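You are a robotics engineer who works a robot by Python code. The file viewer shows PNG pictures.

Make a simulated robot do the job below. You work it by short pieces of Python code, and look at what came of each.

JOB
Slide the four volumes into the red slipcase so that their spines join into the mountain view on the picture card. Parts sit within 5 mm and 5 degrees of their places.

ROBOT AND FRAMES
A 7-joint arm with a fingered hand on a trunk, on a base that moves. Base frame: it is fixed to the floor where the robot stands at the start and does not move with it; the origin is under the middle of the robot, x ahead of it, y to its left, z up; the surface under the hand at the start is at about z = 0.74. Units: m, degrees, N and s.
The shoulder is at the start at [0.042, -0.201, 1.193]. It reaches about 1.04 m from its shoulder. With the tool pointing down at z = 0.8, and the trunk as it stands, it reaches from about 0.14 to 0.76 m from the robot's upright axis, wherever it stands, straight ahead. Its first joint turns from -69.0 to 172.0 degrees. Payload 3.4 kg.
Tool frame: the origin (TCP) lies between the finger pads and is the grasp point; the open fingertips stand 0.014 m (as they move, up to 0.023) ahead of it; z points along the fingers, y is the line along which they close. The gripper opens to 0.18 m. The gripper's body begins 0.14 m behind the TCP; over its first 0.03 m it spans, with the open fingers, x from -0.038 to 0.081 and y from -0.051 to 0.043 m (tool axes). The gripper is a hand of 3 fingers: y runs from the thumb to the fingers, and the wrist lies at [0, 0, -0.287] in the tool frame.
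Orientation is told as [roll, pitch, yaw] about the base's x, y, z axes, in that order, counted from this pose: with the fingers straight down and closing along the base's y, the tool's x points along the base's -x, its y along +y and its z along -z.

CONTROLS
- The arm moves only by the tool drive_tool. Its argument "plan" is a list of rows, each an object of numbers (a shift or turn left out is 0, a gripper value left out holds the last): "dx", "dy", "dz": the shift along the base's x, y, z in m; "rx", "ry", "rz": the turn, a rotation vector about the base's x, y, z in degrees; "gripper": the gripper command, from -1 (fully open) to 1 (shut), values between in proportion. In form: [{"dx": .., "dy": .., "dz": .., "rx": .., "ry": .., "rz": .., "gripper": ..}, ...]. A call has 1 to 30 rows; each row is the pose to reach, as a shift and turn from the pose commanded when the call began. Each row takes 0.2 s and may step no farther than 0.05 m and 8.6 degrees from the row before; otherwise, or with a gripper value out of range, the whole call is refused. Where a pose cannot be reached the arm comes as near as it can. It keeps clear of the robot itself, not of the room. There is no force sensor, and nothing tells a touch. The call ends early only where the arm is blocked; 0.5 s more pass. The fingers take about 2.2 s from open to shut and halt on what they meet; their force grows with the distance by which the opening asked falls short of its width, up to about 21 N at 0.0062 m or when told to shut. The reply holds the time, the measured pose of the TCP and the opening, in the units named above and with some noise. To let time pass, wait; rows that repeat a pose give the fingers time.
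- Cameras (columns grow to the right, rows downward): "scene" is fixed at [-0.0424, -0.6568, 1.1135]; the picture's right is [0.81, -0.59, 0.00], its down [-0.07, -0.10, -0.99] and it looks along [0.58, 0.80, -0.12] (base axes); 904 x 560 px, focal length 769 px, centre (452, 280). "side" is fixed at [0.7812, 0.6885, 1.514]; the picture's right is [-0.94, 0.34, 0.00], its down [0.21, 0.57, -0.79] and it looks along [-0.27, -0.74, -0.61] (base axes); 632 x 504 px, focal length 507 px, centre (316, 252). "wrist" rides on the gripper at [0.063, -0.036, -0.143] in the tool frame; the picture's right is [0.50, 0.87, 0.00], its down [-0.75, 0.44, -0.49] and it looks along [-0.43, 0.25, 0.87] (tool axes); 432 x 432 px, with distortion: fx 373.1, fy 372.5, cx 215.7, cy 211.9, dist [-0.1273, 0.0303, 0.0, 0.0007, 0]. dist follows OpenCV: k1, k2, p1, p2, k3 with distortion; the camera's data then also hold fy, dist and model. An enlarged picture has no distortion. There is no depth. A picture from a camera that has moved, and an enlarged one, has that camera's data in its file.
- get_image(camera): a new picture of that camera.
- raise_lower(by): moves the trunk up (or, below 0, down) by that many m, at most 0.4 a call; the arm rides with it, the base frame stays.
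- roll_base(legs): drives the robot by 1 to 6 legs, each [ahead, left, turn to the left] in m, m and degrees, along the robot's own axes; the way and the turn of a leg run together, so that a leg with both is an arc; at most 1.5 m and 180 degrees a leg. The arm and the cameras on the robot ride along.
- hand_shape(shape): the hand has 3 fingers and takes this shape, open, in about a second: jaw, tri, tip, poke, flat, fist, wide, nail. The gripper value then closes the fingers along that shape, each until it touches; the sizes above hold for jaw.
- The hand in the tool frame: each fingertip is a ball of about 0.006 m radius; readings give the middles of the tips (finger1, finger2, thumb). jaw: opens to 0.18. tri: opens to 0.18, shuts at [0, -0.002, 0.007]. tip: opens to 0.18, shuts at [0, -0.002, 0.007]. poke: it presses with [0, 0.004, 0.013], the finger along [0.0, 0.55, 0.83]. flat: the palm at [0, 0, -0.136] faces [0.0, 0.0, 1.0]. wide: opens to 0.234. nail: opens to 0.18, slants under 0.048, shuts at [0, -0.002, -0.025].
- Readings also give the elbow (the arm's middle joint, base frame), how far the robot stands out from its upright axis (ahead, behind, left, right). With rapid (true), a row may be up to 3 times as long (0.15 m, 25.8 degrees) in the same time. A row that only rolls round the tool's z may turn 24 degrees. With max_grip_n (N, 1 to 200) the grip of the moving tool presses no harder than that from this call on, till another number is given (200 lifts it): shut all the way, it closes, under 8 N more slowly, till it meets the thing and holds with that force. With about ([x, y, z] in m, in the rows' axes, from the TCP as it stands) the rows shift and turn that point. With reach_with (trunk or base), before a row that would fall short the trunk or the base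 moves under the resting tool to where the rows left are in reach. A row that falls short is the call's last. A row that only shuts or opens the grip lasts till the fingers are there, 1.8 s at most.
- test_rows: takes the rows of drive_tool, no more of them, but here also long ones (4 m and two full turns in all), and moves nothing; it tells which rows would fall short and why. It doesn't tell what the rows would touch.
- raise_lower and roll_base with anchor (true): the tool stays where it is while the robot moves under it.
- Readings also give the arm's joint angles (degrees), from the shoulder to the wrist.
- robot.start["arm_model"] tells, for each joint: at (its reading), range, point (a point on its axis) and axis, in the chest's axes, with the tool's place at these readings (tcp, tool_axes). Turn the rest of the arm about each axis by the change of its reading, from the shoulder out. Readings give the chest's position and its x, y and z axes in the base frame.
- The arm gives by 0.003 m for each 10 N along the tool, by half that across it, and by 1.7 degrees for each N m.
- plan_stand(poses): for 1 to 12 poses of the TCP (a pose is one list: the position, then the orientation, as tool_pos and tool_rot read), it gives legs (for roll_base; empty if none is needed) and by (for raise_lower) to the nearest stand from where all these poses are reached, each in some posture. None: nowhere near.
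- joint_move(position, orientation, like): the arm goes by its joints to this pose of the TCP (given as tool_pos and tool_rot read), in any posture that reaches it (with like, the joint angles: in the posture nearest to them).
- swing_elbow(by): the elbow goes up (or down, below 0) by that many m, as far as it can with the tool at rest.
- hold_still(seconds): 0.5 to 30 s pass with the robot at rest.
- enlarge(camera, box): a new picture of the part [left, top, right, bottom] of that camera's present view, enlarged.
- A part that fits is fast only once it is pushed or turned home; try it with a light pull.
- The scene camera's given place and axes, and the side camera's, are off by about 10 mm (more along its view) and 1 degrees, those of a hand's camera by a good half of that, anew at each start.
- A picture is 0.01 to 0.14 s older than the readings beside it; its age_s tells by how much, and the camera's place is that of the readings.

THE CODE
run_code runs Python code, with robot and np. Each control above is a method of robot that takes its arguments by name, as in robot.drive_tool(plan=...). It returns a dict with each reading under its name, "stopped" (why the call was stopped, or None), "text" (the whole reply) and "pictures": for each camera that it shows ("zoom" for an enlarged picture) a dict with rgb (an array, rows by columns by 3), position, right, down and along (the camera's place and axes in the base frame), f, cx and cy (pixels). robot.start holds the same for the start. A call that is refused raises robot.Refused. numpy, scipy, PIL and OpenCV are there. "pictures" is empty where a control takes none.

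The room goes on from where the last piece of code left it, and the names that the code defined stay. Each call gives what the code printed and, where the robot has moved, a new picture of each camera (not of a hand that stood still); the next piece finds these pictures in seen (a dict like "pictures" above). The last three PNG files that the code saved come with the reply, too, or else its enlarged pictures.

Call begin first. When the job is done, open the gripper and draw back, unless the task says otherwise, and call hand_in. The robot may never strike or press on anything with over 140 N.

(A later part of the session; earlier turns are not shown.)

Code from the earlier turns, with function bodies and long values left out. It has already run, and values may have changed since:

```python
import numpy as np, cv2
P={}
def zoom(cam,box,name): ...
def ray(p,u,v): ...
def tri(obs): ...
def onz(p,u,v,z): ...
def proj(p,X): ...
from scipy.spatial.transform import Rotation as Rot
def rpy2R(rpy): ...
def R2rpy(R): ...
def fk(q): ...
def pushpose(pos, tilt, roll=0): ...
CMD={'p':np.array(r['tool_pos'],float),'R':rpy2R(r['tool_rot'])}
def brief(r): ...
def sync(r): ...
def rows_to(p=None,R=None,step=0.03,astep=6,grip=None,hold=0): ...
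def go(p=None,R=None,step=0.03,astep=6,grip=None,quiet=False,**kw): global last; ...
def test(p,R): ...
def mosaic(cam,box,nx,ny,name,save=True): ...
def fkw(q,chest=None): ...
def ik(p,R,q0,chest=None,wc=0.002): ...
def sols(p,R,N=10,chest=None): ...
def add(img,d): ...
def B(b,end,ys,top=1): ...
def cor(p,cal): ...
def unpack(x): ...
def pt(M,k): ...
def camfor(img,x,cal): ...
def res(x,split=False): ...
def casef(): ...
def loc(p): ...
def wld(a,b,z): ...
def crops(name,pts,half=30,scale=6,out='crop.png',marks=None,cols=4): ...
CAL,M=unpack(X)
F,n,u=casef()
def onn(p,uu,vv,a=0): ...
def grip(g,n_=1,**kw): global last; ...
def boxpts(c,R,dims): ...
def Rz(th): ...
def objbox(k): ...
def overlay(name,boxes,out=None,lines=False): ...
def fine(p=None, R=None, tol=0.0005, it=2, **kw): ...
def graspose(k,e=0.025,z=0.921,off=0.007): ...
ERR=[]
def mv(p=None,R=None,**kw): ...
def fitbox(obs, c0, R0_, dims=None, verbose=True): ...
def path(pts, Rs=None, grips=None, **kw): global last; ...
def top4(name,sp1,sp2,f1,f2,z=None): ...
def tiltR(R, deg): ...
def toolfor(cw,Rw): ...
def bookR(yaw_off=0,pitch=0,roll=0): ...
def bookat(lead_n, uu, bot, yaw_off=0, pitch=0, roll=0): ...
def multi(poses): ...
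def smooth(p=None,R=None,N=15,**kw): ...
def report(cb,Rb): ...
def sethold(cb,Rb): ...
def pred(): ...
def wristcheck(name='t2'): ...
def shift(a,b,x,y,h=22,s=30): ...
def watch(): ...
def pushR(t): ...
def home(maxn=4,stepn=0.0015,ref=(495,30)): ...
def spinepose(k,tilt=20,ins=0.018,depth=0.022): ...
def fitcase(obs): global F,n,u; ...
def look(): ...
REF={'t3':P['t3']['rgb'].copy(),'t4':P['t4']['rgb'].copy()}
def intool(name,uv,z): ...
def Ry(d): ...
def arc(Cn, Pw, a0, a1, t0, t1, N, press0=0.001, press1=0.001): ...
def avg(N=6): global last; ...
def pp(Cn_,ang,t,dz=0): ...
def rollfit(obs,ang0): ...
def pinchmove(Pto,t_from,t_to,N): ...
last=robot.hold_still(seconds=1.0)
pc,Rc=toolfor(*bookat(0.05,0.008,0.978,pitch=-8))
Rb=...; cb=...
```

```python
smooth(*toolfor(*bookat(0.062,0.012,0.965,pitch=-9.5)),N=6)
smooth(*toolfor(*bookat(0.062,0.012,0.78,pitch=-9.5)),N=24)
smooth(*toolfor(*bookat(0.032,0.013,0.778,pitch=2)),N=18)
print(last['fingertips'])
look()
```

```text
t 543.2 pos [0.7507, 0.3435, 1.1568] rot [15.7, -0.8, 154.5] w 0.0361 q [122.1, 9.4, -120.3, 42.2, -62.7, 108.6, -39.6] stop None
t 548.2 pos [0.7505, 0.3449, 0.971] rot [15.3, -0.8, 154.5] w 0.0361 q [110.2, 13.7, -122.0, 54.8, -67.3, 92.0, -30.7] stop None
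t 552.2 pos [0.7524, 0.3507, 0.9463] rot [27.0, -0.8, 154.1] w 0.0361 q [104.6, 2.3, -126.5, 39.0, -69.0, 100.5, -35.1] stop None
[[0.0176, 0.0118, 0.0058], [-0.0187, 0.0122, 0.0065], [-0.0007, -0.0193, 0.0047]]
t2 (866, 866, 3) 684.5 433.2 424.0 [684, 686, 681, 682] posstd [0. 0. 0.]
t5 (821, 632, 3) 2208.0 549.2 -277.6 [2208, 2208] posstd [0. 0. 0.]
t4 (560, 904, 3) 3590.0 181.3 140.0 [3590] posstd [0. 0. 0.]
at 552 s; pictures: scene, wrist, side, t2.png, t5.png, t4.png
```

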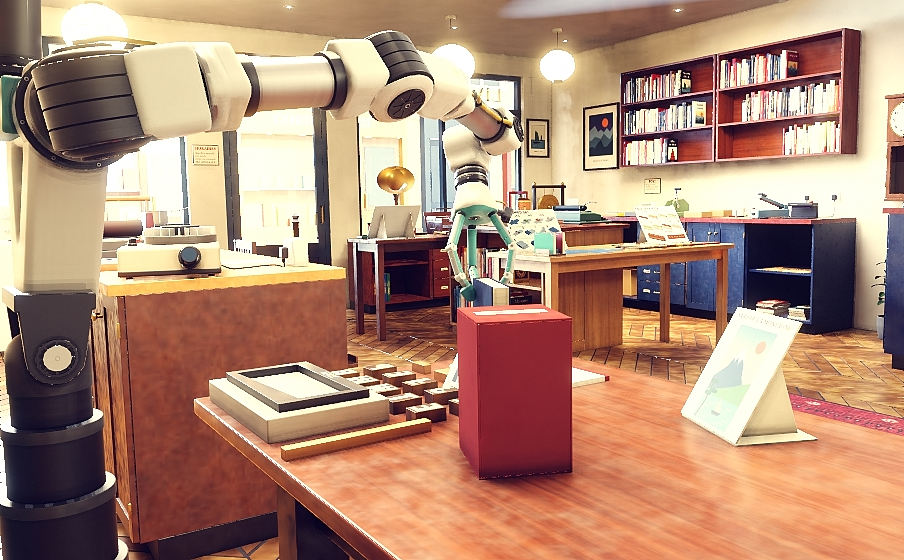

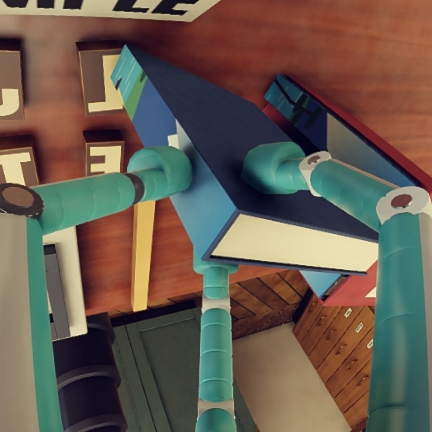

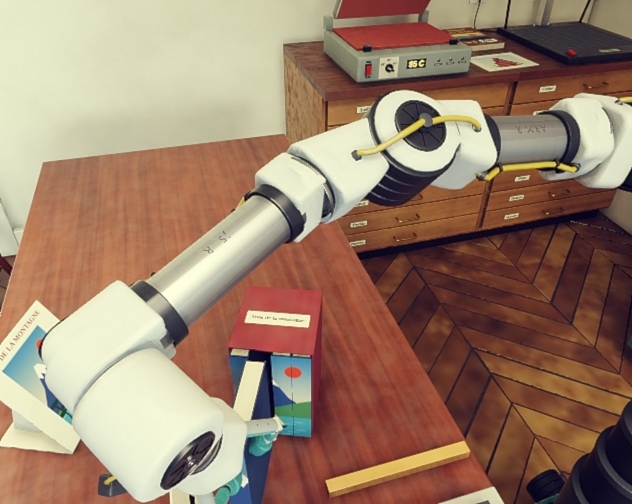

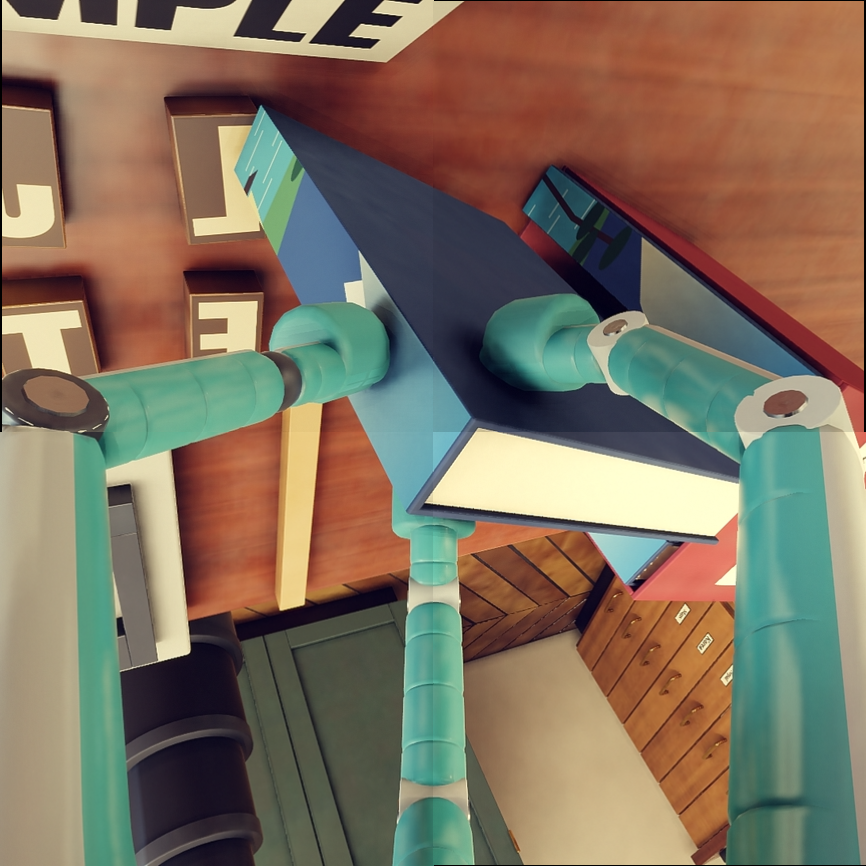

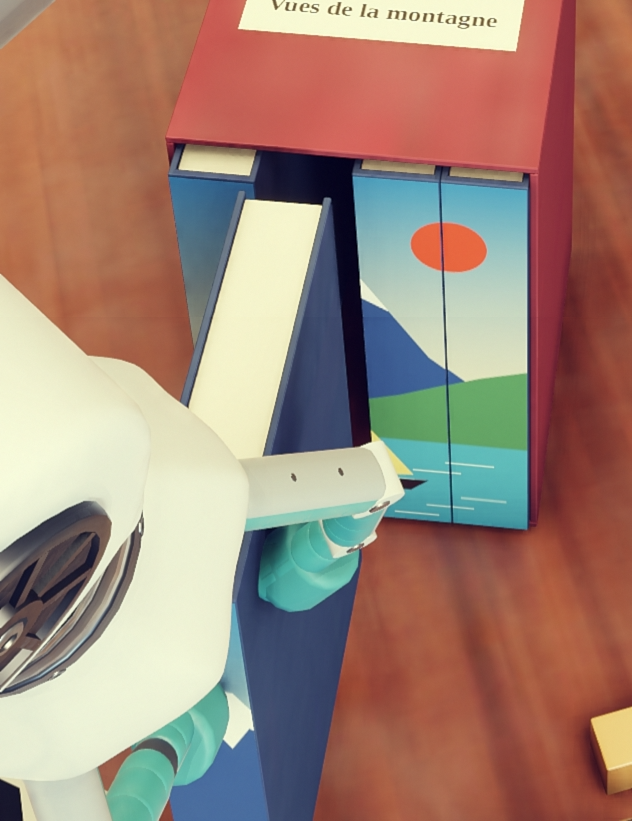

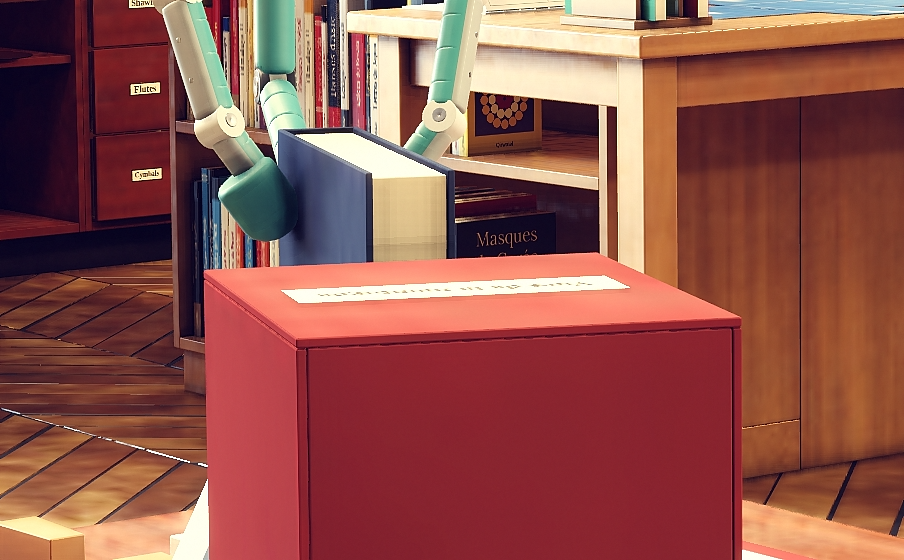

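```python
cb,Rb=fitbox([('t2',(1,-1,1),(475,418)),('t2',(1,1,1),(410,514)),('t2',(1,-1,-1),(261,105)),('t2',(1,1,-1),(233,167)),('t2',(-1,1,1),(717,543)),('t2',(-1,-1,-1),(507,224)),('t5',(-1,-1,1),(239,192)),('t5',(-1,1,1),(332,198)),('t5',(1,1,1),(234,602)),('t4',(1,1,1),(278,130)),('t4',(1,-1,1),(360,127)),('t4',(-1,1,1),(366,174)),('t4',(-1,-1,1),(455,171))],*pred())
sethold(cb,Rb); report(cb,Rb)
print(np.array(ERR[-4:]))
c5=cor(P['t5'],CAL)
print('v1 right top',loc(onz(c5,254,181,0.9415)),'v1 left',loc(onz(c5,169,175,0.9415)),'v3 left',loc(onz(c5,353,174,0.9415)),'v4 right',loc(onz(c5,528,187,0.9415)),'case TFL',loc(onz(c5,166,137,0.9477)),'TFR',loc(onz(c5,539,167,0.9477)))
c2=cor(P['t2'],CAL)
print('wrist: v1 bottom',loc(onz(c2,552,165,0.743)),loc(onz(c2,522,210,0.743)), 'block L',[loc(onz(c2,*q_,0.7624)) for q_ in [(170,115),(188,243),(262,240)]], 'card',loc(onz(c2,386,62,0.7404)))
```

```text
centre [0.7277 0.2969 0.8722] yaw,pitch,roll [64.044  -0.3874  0.278 ] res [-0.2  0.5 -1.2 -2.1  0.1 -0.3  1.1  2.4 -1.1  0.5 -3.4 -1.2  1.3 -0.9
 -2.2  0.5 -0.3 -2.6  2.6 -0.4 -1.8 -0.   2.2 -0.  -0.5 -0.2]
hold [0.0012 0.0191 0.0929] [-89.6984  27.0057 179.2972]
rel yaw,pitch,roll [-0.0906 -0.3874  0.278 ]
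   spine R top [ 0.1781 -0.0011  0.972 ]
   spine R bot [ 0.1794 -0.002   0.7735]
   spine L top [0.178  0.0277 0.9719]
   spine L bot [0.1794 0.0268 0.7733]
   fore R top [ 0.0391 -0.0013  0.9711]
   fore R bot [ 0.0404 -0.0022  0.7725]
   fore L top [0.039  0.0275 0.9709]
   fore L bot [0.0404 0.0266 0.7724]
[[-0.0003  0.0001  0.0001 -0.3697 -0.1418 -0.3097]
 [ 0.0011 -0.0009 -0.0006 -0.6416  0.0217 -0.0296]
 [ 0.0009  0.0005 -0.0014 -0.2806 -0.1504 -0.0361]
 [-0.0009  0.001  -0.0004 -0.4856 -0.1162 -0.2139]]
v1 right top [0.0095 0.0316 0.9415] v1 left [0.0101 0.0607 0.9415] v3 left [ 0.0029 -0.0009  0.9415] v4 right [ 0.0022 -0.0603  0.9415] case TFL [-0.001   0.0638  0.9477] TFR [-0.0015 -0.0636  0.9477]
wrist: v1 bottom [0.0095 0.0608 0.743 ] [0.0103 0.0317 0.743 ] block L [array([0.2072, 0.0052, 0.7624]), array([ 0.1821, -0.0452,  0.7624]), array([ 0.1513, -0.0318,  0.7624])] card [0.1242 0.062  0.7404]
at 552 s; pictures: none, as the robot has not moved
```

```python
smooth(*toolfor(*bookat(0.018,0.0153,0.768,pitch=0.5)),N=10)
smooth(*toolfor(*bookat(0.016,0.0153,0.7485,pitch=0.3)),N=10)
print(last['fingertips'])
look()
```

```text
t 554.5 pos [0.7464, 0.3306, 0.9384] rot [27.8, -0.9, 154.2] w 0.0361 q [105.1, 4.8, -126.8, 42.9, -69.8, 99.8, -34.0] stop None
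t 556.5 pos [0.7449, 0.3277, 0.9211] rot [27.8, -0.9, 154.2] w 0.0361 q [103.6, 5.0, -127.0, 43.1, -70.4, 98.3, -33.6] stop None
[[0.0172, 0.0121, 0.0066], [-0.019, 0.0104, 0.0061], [-0.0007, -0.0193, 0.0047]]
t2 (866, 866, 3) 684.5 433.2 424.0 [684, 686, 681, 682] posstd [0. 0. 0.]
t5 (821, 632, 3) 2208.0 549.2 -277.6 [2208, 2208] posstd [0. 0. 0.]
t4 (560, 904, 3) 3590.0 181.3 140.0 [3590] posstd [0. 0. 0.]
at 557 s; pictures: scene, wrist, side, t2.png, t5.png, t4.png
```

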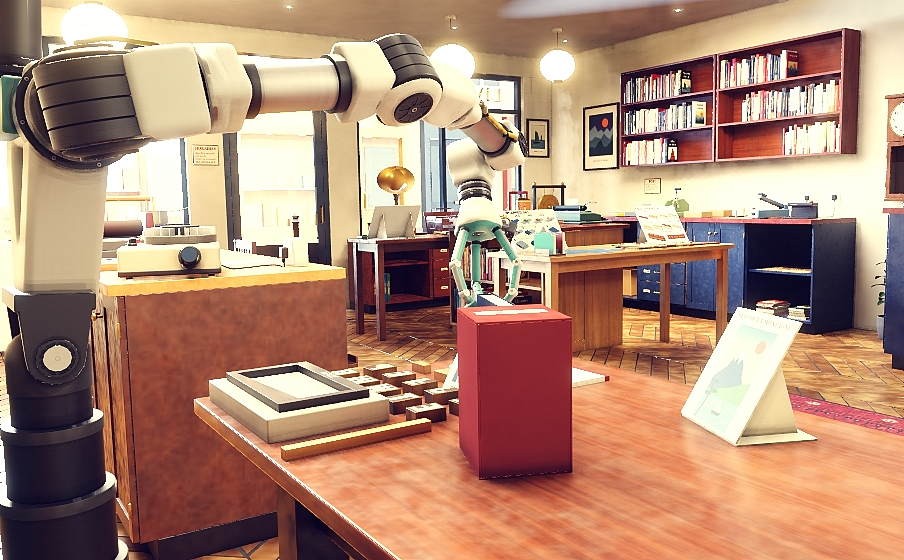

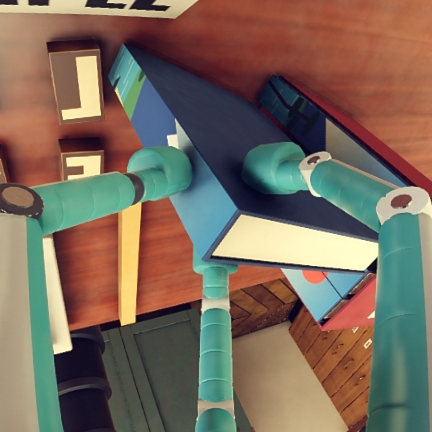

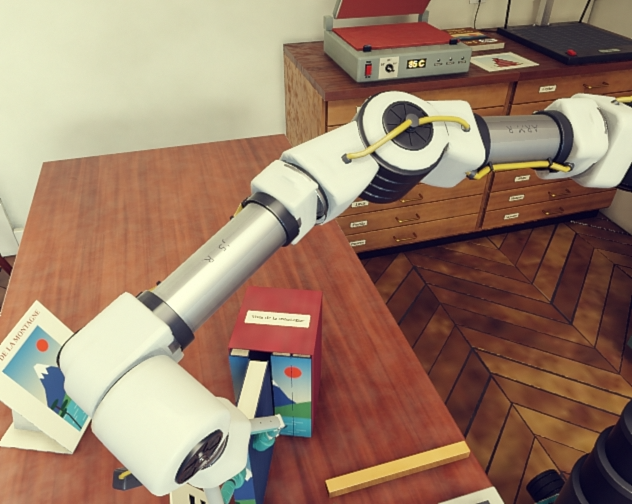

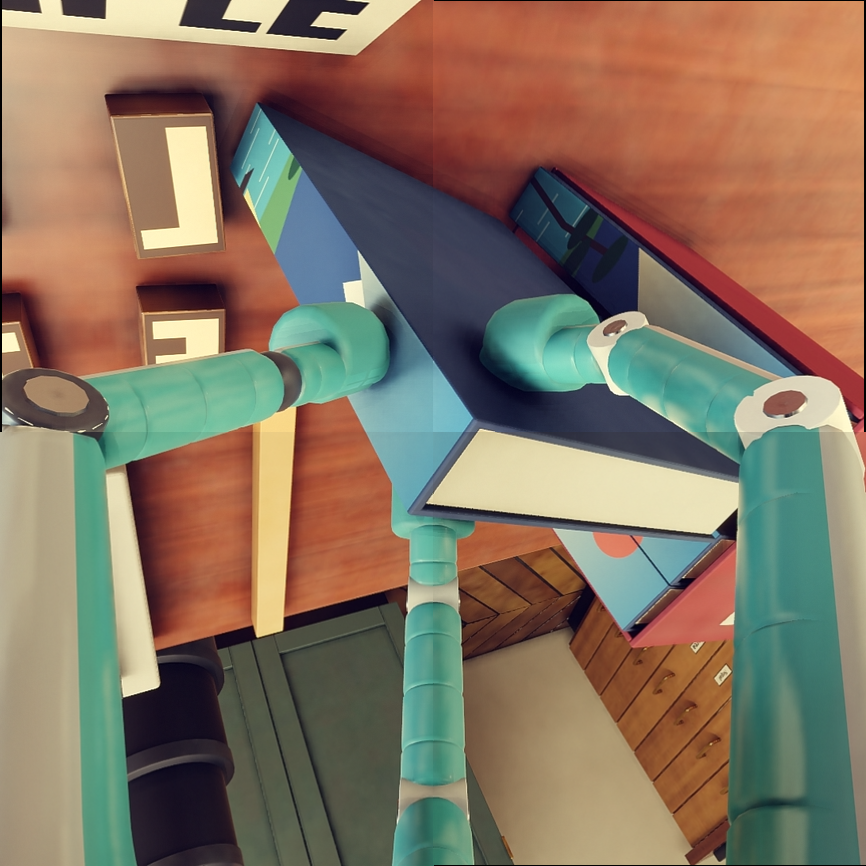

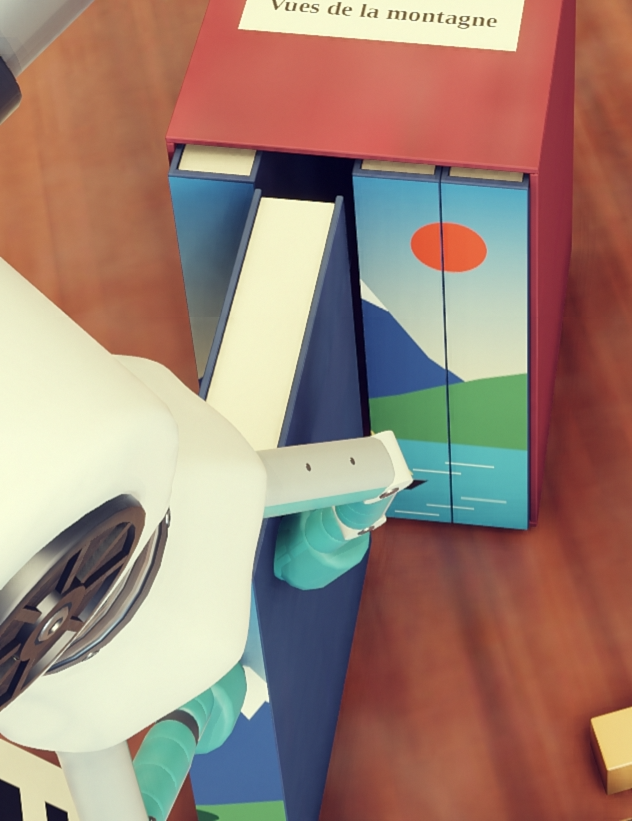

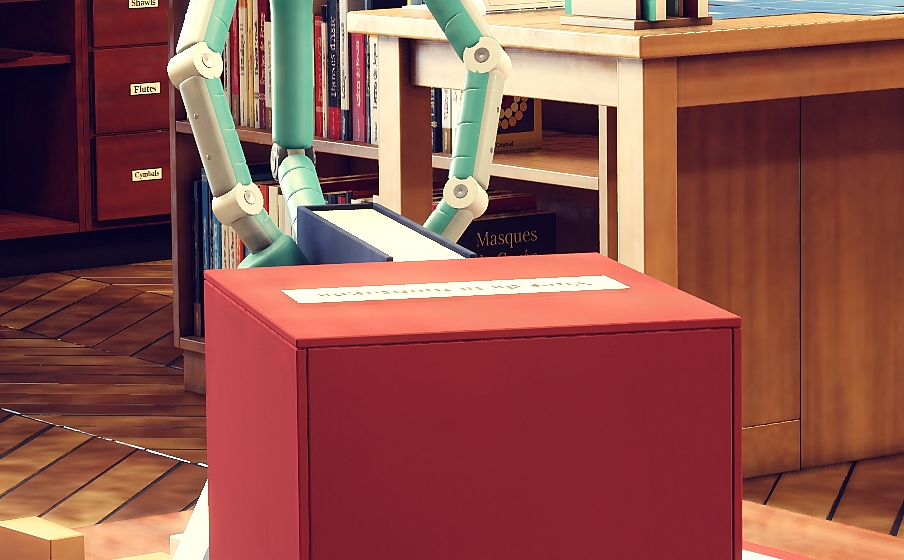

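```python
cb,Rb=fitbox([('t2',(1,-1,1),(476,418)),('t2',(1,1,1),(410,514)),('t2',(1,-1,-1),(258,102)),('t2',(1,1,-1),(230,165)),('t2',(-1,1,1),(714,539)),('t2',(-1,-1,-1),(505,222)),('t5',(-1,-1,1),(255,188)),('t5',(-1,1,1),(344,196)),('t4',(1,1,1),(297,206)),('t4',(1,-1,1),(377,203)),('t4',(-1,1,1),(388,258)),('t4',(-1,-1,1),(477,254))],*pred())
sethold(cb,Rb); report(cb,Rb)
c5=cor(P['t5'],CAL); c4=cor(P['t4'],CAL)
for zz in (0.945,0.947): print(zz,loc(onz(c5,255,188,zz)),loc(onz(c5,344,196,zz)))
c2=cor(P['t2'],CAL)
print('wrist: v1 bottom',loc(onz(c2,541,166,0.743)),loc(onz(c2,510,214,0.743)),'v3 top',loc(onz(c2,722,536,0.9415)),'book fore R top',loc(onz(c2,714,539,0.946)))
mosaic('side',[225,335,305,395],1,1,'t8')
```

```text
centre [0.7186 0.2755 0.8475] yaw,pitch,roll [64.1003 -0.118   0.1242] res [-0.5 -0.1  0.1 -4.  -0.1 -0.3  0.9  1.5 -2.7 -0.9 -5.3 -3.1  2.9 -1.1
 -0.6 -1.9  0.3 -0.5 -1.  -0.7  0.7 -0.4 -0.6 -0.2]
hold [-0.0001  0.0192  0.0928] [-89.6655  27.4241 179.4366]
rel yaw,pitch,roll [-0.0343 -0.118   0.1242]
   spine R top [ 0.1553 -0.0002  0.947 ]
   spine R bot [ 0.1557 -0.0007  0.7484]
   spine L top [0.1553 0.0286 0.9469]
   spine L bot [0.1557 0.0281 0.7484]
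   fore R top [ 0.0163 -0.0003  0.9467]
   fore R bot [ 0.0167 -0.0007  0.7482]
   fore L top [0.0163 0.0285 0.9466]
   fore L bot [0.0167 0.0281 0.7481]
0.945 [0.0154 0.0298 0.945 ] [ 0.0156 -0.0003  0.945 ]
0.947 [0.0171 0.0293 0.947 ] [ 0.0173 -0.0007  0.947 ]
wrist: v1 bottom [0.0079 0.0605 0.743 ] [0.0083 0.0317 0.743 ] v3 top [-0.003  -0.0036  0.9415] book fore R top [ 0.0121 -0.0013  0.946 ]
t8 (504, 632, 3) 4001.9 718.9 -640.7 [4002] posstd [0. 0. 0.]
at 557 s; pictures: t8.png
```

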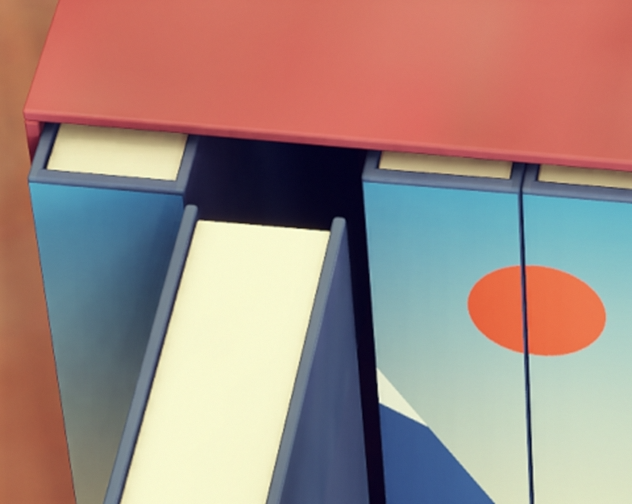

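```python
watch(); REF['t3']=P['t3']['rgb'].copy(); REF['t4']=P['t4']['rgb'].copy()
smooth(*toolfor(*bookat(0.014,0.0156,0.7454,pitch=0)),N=6)
mosaic('side',[225,335,305,395],1,1,'t8')
smooth(*toolfor(*bookat(0.0065,0.0156,0.7454,pitch=0)),N=10)
mosaic('side',[225,335,305,395],1,1,'t9')
mosaic('wrist',[0,0,432,432],2,2,'t2')
print(np.array(ERR[-3:]))
```

```text
t3 (880, 632, 3) 3049.1 547.7 -435.7 [3049, 3049] posstd [0. 0. 0.]
t4 (560, 904, 3) 3590.0 181.3 140.0 [3590] posstd [0. 0. 0.]
case shift px: scene (0, 0, 1.0) (0, 0, 0.99) (0, 0, 0.99) side (0, 0, 1.0) (0, 0, 0.99)
t 558.0 pos [0.7463, 0.3268, 0.9169] rot [27.8, -0.6, 154.2] w 0.0361 q [103.5, 5.4, -127.1, 43.6, -70.7, 97.8, -33.3] stop None
t8 (504, 632, 3) 4001.9 718.9 -640.7 [4002] posstd [0. 0. 0.]
t 560.0 pos [0.7429, 0.321, 0.9183] rot [27.8, -0.6, 154.2] w 0.0361 q [104.0, 6.5, -127.1, 45.5, -70.9, 97.4, -32.7] stop None
t9 (504, 632, 3) 4001.9 718.9 -640.7 [4002] posstd [0. 0. 0.]
t2 (866, 866, 3) 684.5 433.2 424.0 [684, 686, 681, 682] posstd [0. 0. 0.]
[[-0.0006 -0.001  -0.0001 -0.423   0.2689 -0.1915]
 [ 0.0005  0.0008 -0.0013 -0.3927  0.0585 -0.2272]
 [ 0.0004  0.0018  0.0001 -0.3927  0.0585 -0.2272]]
at 560 s; pictures: scene, wrist, side, t8.png, t9.png, t2.png
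```

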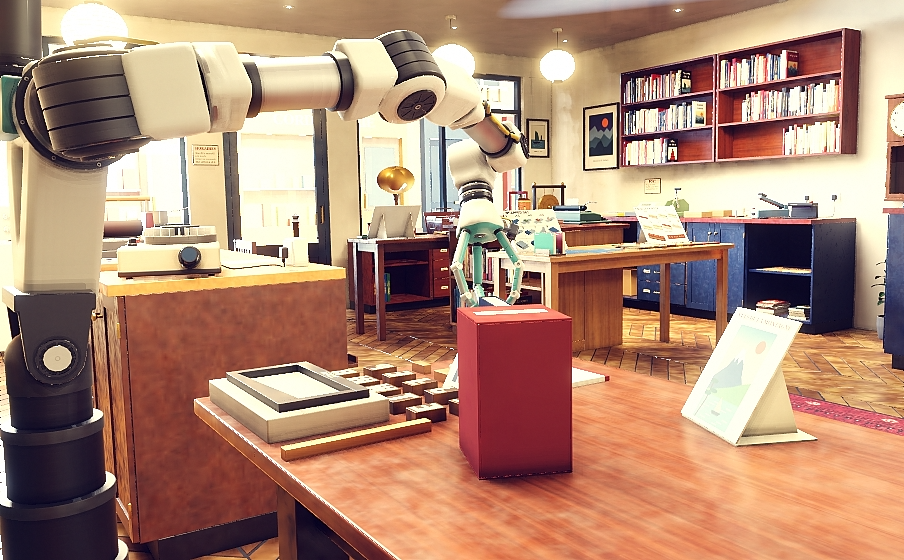

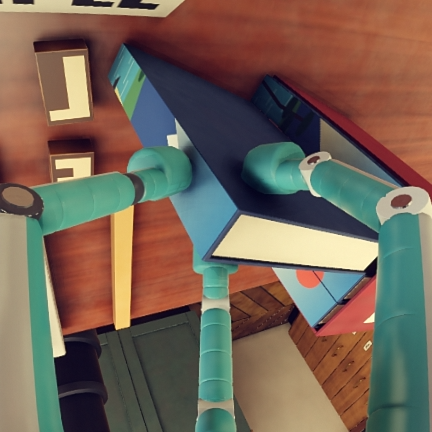

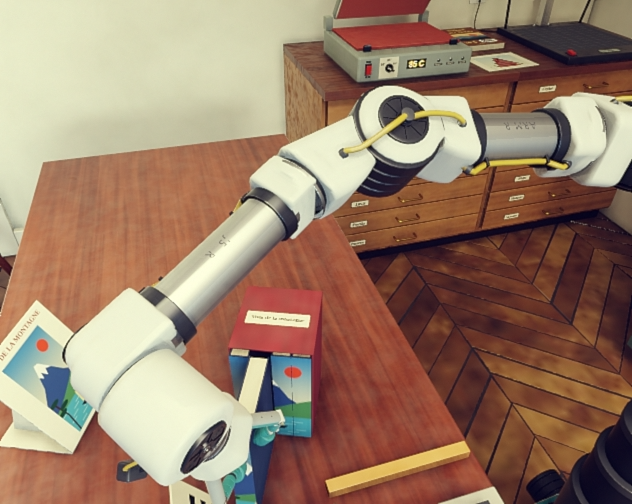

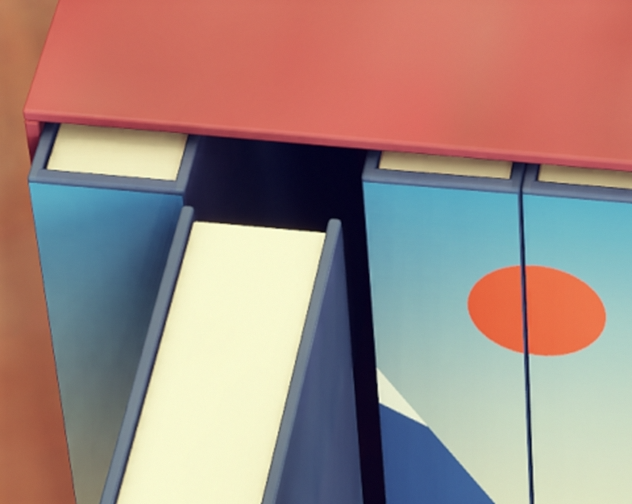

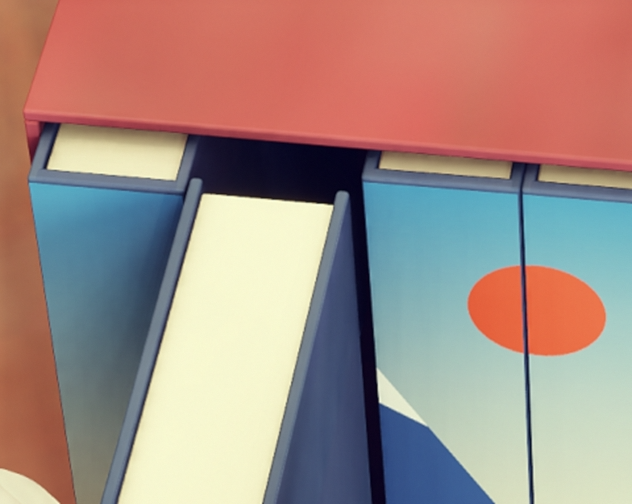

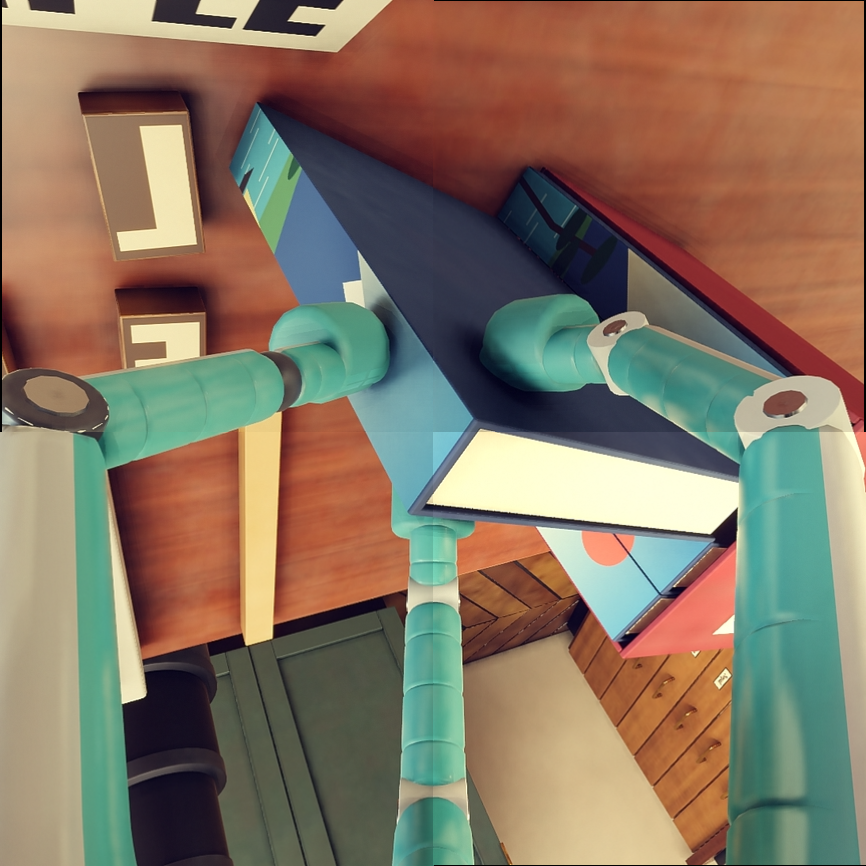

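```python
for k_,nn in enumerate((0.001,-0.004,-0.010)):
    smooth(*toolfor(*bookat(nn,0.0158,0.7454,pitch=0)),N=7)
    watch()
    mosaic('side',[225,335,305,395],1,1,'t8' if k_<2 else 't9')
    sh=shift(REF['t4'],P['t4']['rgb'],735,318); sh2=shift(REF['t3'],P['t3']['rgb'],495,30)
    if max(abs(sh[0]),abs(sh[1]),abs(sh2[0]),abs(sh2[1]))>1: print('case moved'); break
mosaic('wrist',[0,0,432,432],2,2,'t2')
```

```text
t 561.7 pos [0.7413, 0.316, 0.9168] rot [27.8, -0.6, 154.2] w 0.0361 q [104.3, 7.4, -127.1, 46.7, -71.1, 97.1, -32.4] stop None
t3 (880, 632, 3) 3049.1 547.7 -435.7 [3049, 3049] posstd [0. 0. 0.]
t4 (560, 904, 3) 3590.0 181.3 140.0 [3590] posstd [0. 0. 0.]
case shift px: scene (0, 0, 1.0) (0, 0, 0.99) (0, 0, 0.99) side (0, 0, 1.0) (0, 0, 0.99)
t8 (504, 632, 3) 4001.9 718.9 -640.7 [4002] posstd [0. 0. 0.]
t 563.5 pos [0.7385, 0.3092, 0.9176] rot [27.8, -0.6, 154.2] w 0.0361 q [104.7, 8.4, -127.1, 48.4, -71.3, 96.8, -31.9] stop None
t3 (880, 632, 3) 3049.1 547.7 -435.7 [3049, 3049] posstd [0. 0. 0.]
t4 (560, 904, 3) 3590.0 181.3 140.0 [3590] posstd [0. 0. 0.]
case shift px: scene (0, 0, 1.0) (0, 0, 0.99) (0, 0, 0.99) side (0, 0, 1.0) (-1, 0, 0.99)
t8 (504, 632, 3) 4001.9 718.9 -640.7 [4002] posstd [0. 0. 0.]
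t 565.0 pos [0.7361, 0.3057, 0.917] rot [27.8, -0.6, 154.2] w 0.0361 q [105.0, 9.2, -127.1, 49.7, -71.5, 96.5, -31.5] stop None
t3 (880, 632, 3) 3049.1 547.7 -435.7 [3049, 3049] posstd [0. 0. 0.]
t4 (560, 904, 3) 3590.0 181.3 140.0 [3590] posstd [0. 0. 0.]
case shift px: scene (0, 0, 1.0) (0, 0, 0.99) (0, 0, 0.99) side (0, 0, 1.0) (-1, 0, 0.99)
t9 (504, 632, 3) 4001.9 718.9 -640.7 [4002] posstd [0. 0. 0.]
t2 (866, 866, 3) 684.5 433.2 424.0 [684, 686, 681, 682] posstd [0. 0. 0.]
at 565 s; pictures: scene, wrist, side, t4.png, t9.png, t2.png
```

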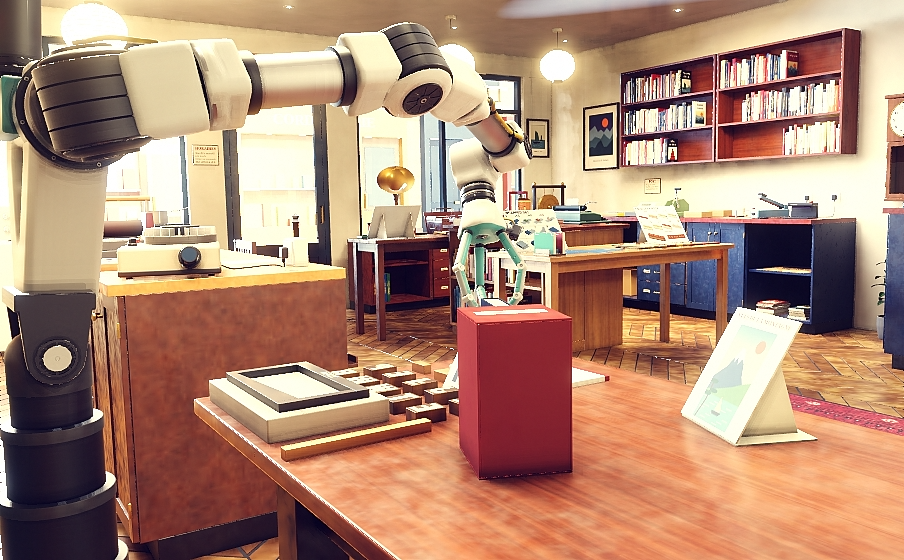

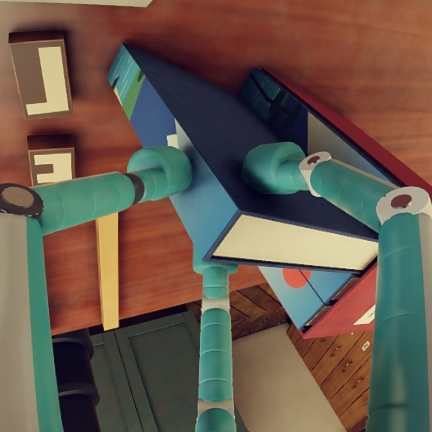

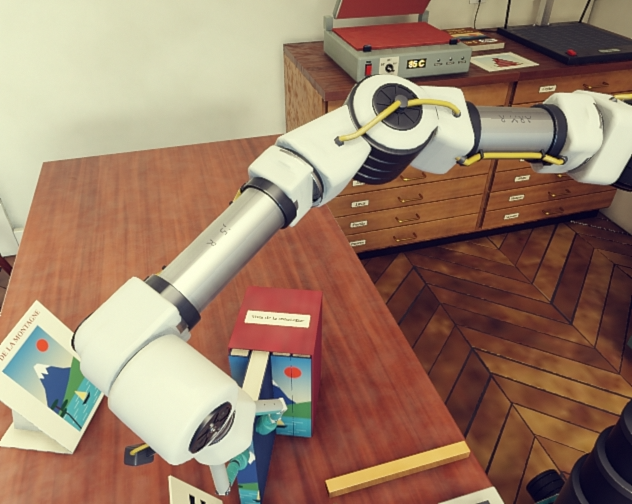

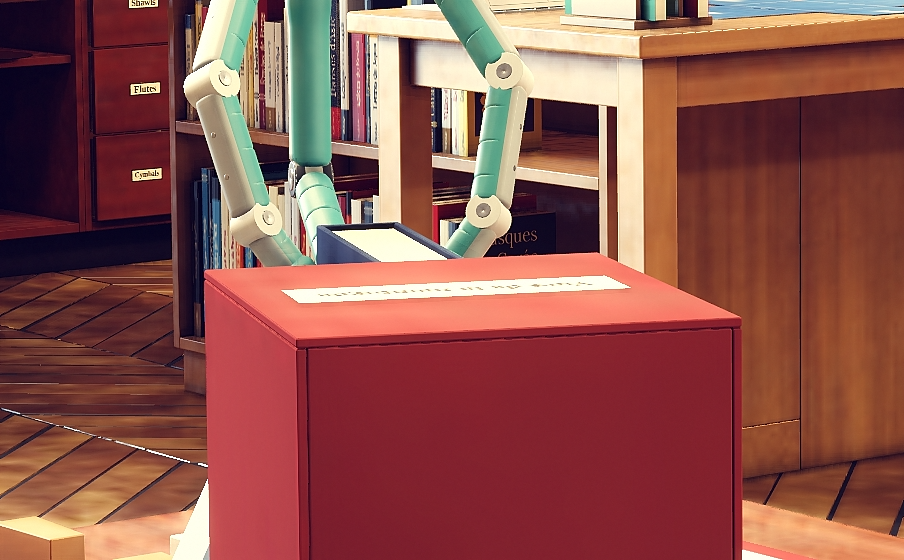

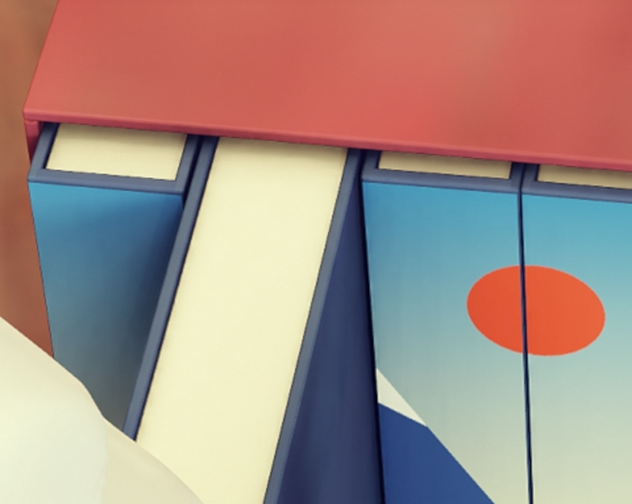

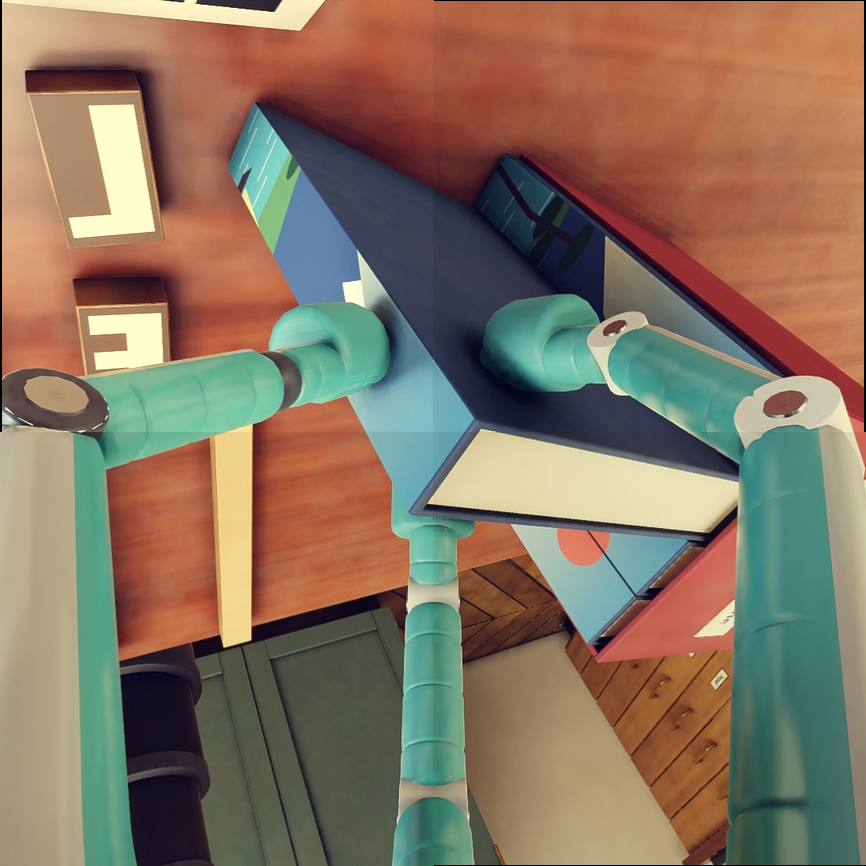

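```python
for nn in (-0.022,-0.04,-0.06,-0.078):
    smooth(*toolfor(*bookat(nn,0.0158,0.7452,pitch=0)),N=10)
    watch()
    sh=shift(REF['t4'],P['t4']['rgb'],735,318); sh2=shift(REF['t3'],P['t3']['rgb'],529,690)
    if max(abs(sh[0]),abs(sh[1]),abs(sh2[0]),abs(sh2[1]))>3: print('case moved'); break
mosaic('wrist',[0,0,432,432],2,2,'t2')
```

```text
t 567.4 pos [0.7307, 0.2935, 0.9191] rot [27.8, -0.6, 154.2] w 0.0361 q [105.7, 11.1, -127.1, 52.3, -71.9, 96.1, -30.9] stop None
t3 (880, 632, 3) 3049.1 547.7 -435.7 [3049, 3049] posstd [0. 0. 0.]
t4 (560, 904, 3) 3590.0 181.3 140.0 [3590] posstd [0. 0. 0.]
case shift px: scene (0, 0, 1.0) (0, 0, 0.99) (0, 0, 1.0) side (0, 0, 1.0) (-1, 0, 0.99)
t 569.6 pos [0.7233, 0.2785, 0.9166] rot [27.8, -0.6, 154.2] w 0.0361 q [106.6, 13.8, -127.3, 56.1, -72.6, 95.3, -29.9] stop None
t3 (880, 632, 3) 3049.1 547.7 -435.7 [3049, 3049] posstd [0. 0. 0.]
t4 (560, 904, 3) 3590.0 181.3 140.0 [3590] posstd [0. 0. 0.]
case shift px: scene (0, 0, 0.99) (0, 0, 0.98) (26, -1, 0.95) side (0, 0, 0.99) (0, 0, 0.98)
t 572.0 pos [0.7146, 0.259, 0.9167] rot [27.8, -0.6, 154.2] w 0.0358 q [108.9, 17.2, -126.9, 60.7, -73.5, 95.5, -29.1] stop None
t3 (880, 632, 3) 3049.1 547.7 -435.7 [3049, 3049] posstd [0. 0. 0.]
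t4 (560, 904, 3) 3590.0 181.3 140.0 [3590] posstd [0. 0. 0.]
case shift px: scene (0, 0, 0.96) (1, 1, 0.96) (10, 0, 0.95) side (0, -2, 0.99) (-1, -2, 0.98)
t 574.3 pos [0.706, 0.2435, 0.9182] rot [27.8, -0.5, 154.2] w 0.0358 q [109.9, 19.7, -127.2, 64.0, -74.2, 95.0, -28.5] stop None
t3 (880, 632, 3) 3049.1 547.7 -435.7 [3049, 3049] posstd [0. 0. 0.]
t4 (560, 904, 3) 3590.0 181.3 140.0 [3590] posstd [0. 0. 0.]
case shift px: scene (0, 1, 0.98) (1, 1, 0.99) (19, 0, 0.95) side (0, -4, 0.99) (0, -4, 0.99)
case moved
t2 (866, 866, 3) 684.5 433.2 424.0 [684, 686, 681, 682] posstd [0. 0. 0.]
at 574 s; pictures: scene, wrist, side, t3.png, t4.png, t2.png
```

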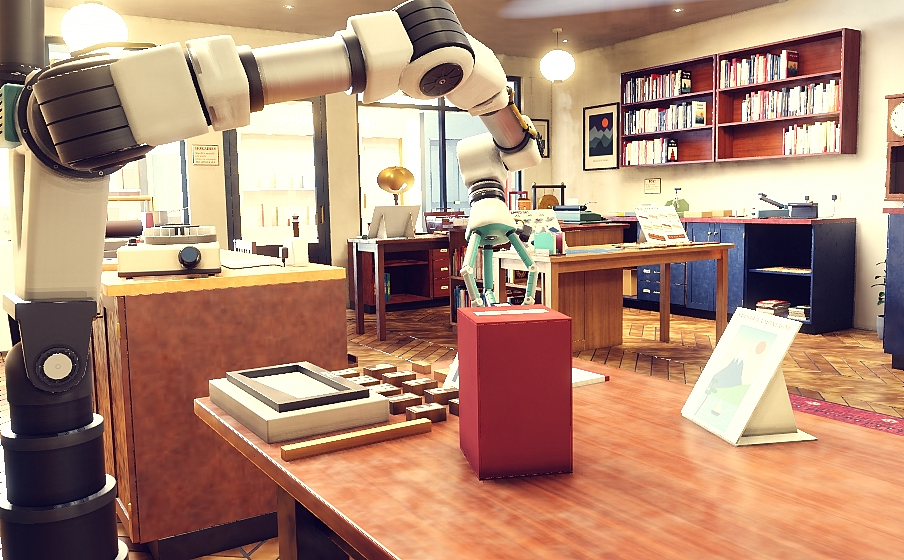

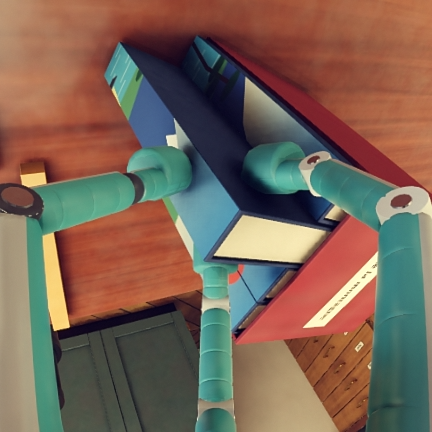

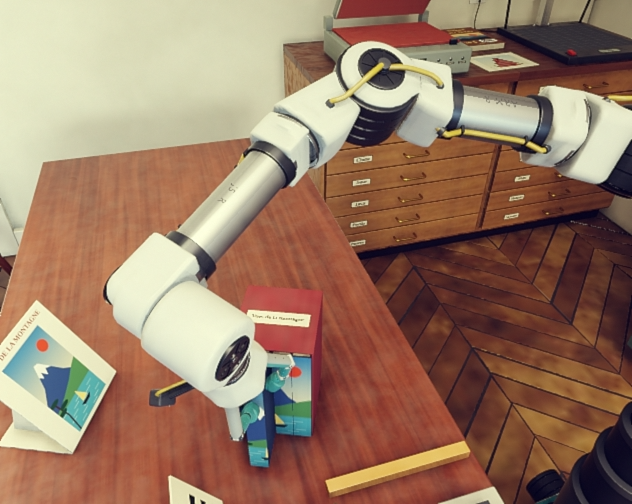

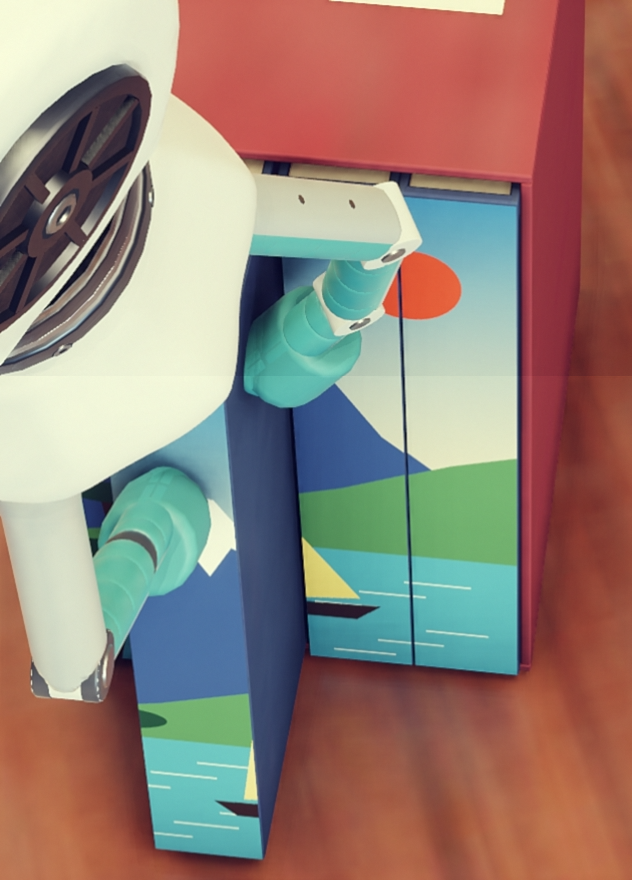

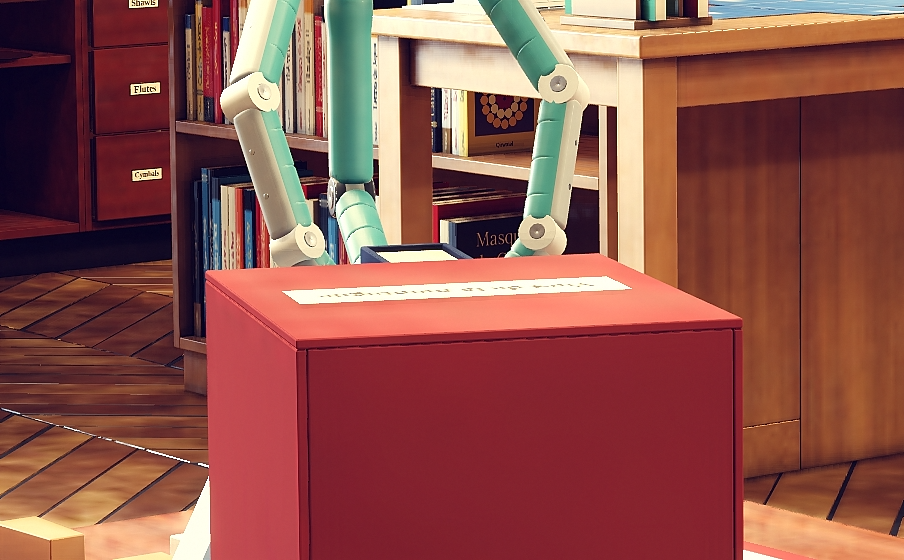

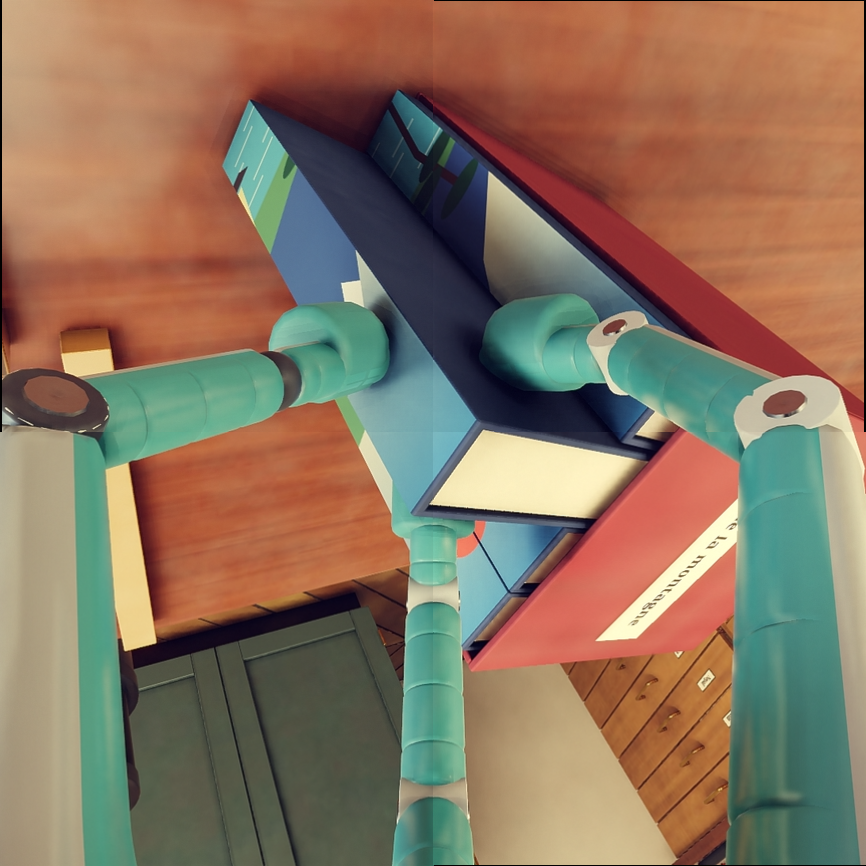

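```python
smooth(CMD['p']+np.array([0,0,-0.0015]),CMD['R'],N=4)
for g in (0.66,0.58,0.5,0.42): grip(g,3)
smooth(CMD['p']+np.r_[n[:2],0]*0.06+np.array([0,0,0.004]),CMD['R'],N=14)
watch()
mosaic('wrist',[0,0,432,432],2,2,'t2')
```

```text
t 576.0 pos [0.7075, 0.2439, 0.9155] rot [27.9, -0.6, 154.2] w 0.0362 q [109.6, 19.5, -127.2, 63.6, -74.3, 94.9, -28.6] stop None
g 0.66 w 0.0349 [[0.0178, 0.0123, 0.0061], [-0.019, 0.0104, 0.0061], [0.0002, -0.02, 0.0059]] None
g 0.58 w 0.0383 [[0.0198, 0.0129, 0.0058], [-0.0211, 0.0127, 0.006], [0.0005, -0.0215, 0.0064]] None
g 0.5 w 0.0446 [[0.0249, 0.0146, 0.007], [-0.0251, 0.0142, 0.0076], [-0.0005, -0.0287, 0.0065]] None
g 0.42 w 0.0524 [[0.0277, 0.016, 0.0072], [-0.0283, 0.0162, 0.007], [-0.0008, -0.0327, 0.0075]] None
t 583.7 pos [0.7325, 0.2973, 0.9193] rot [27.9, -0.7, 154.2] w 0.0524 q [106.5, 11.1, -125.6, 51.9, -72.7, 97.8, -31.1] stop None
t3 (880, 632, 3) 3049.1 547.7 -435.7 [3049, 3049] posstd [0. 0. 0.]
t4 (560, 904, 3) 3590.0 181.3 140.0 [3590] posstd [0. 0. 0.]
case shift px: scene (0, 1, 0.99) (1, 1, 0.99) (19, 0, 0.95) side (1, -4, 0.99) (0, -5, 0.98)
t2 (866, 866, 3) 684.5 433.2 424.0 [684, 686, 681, 682] posstd [0. 0. 0.]
at 584 s; pictures: scene, wrist, side, t3.png, t4.png, t2.png
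```

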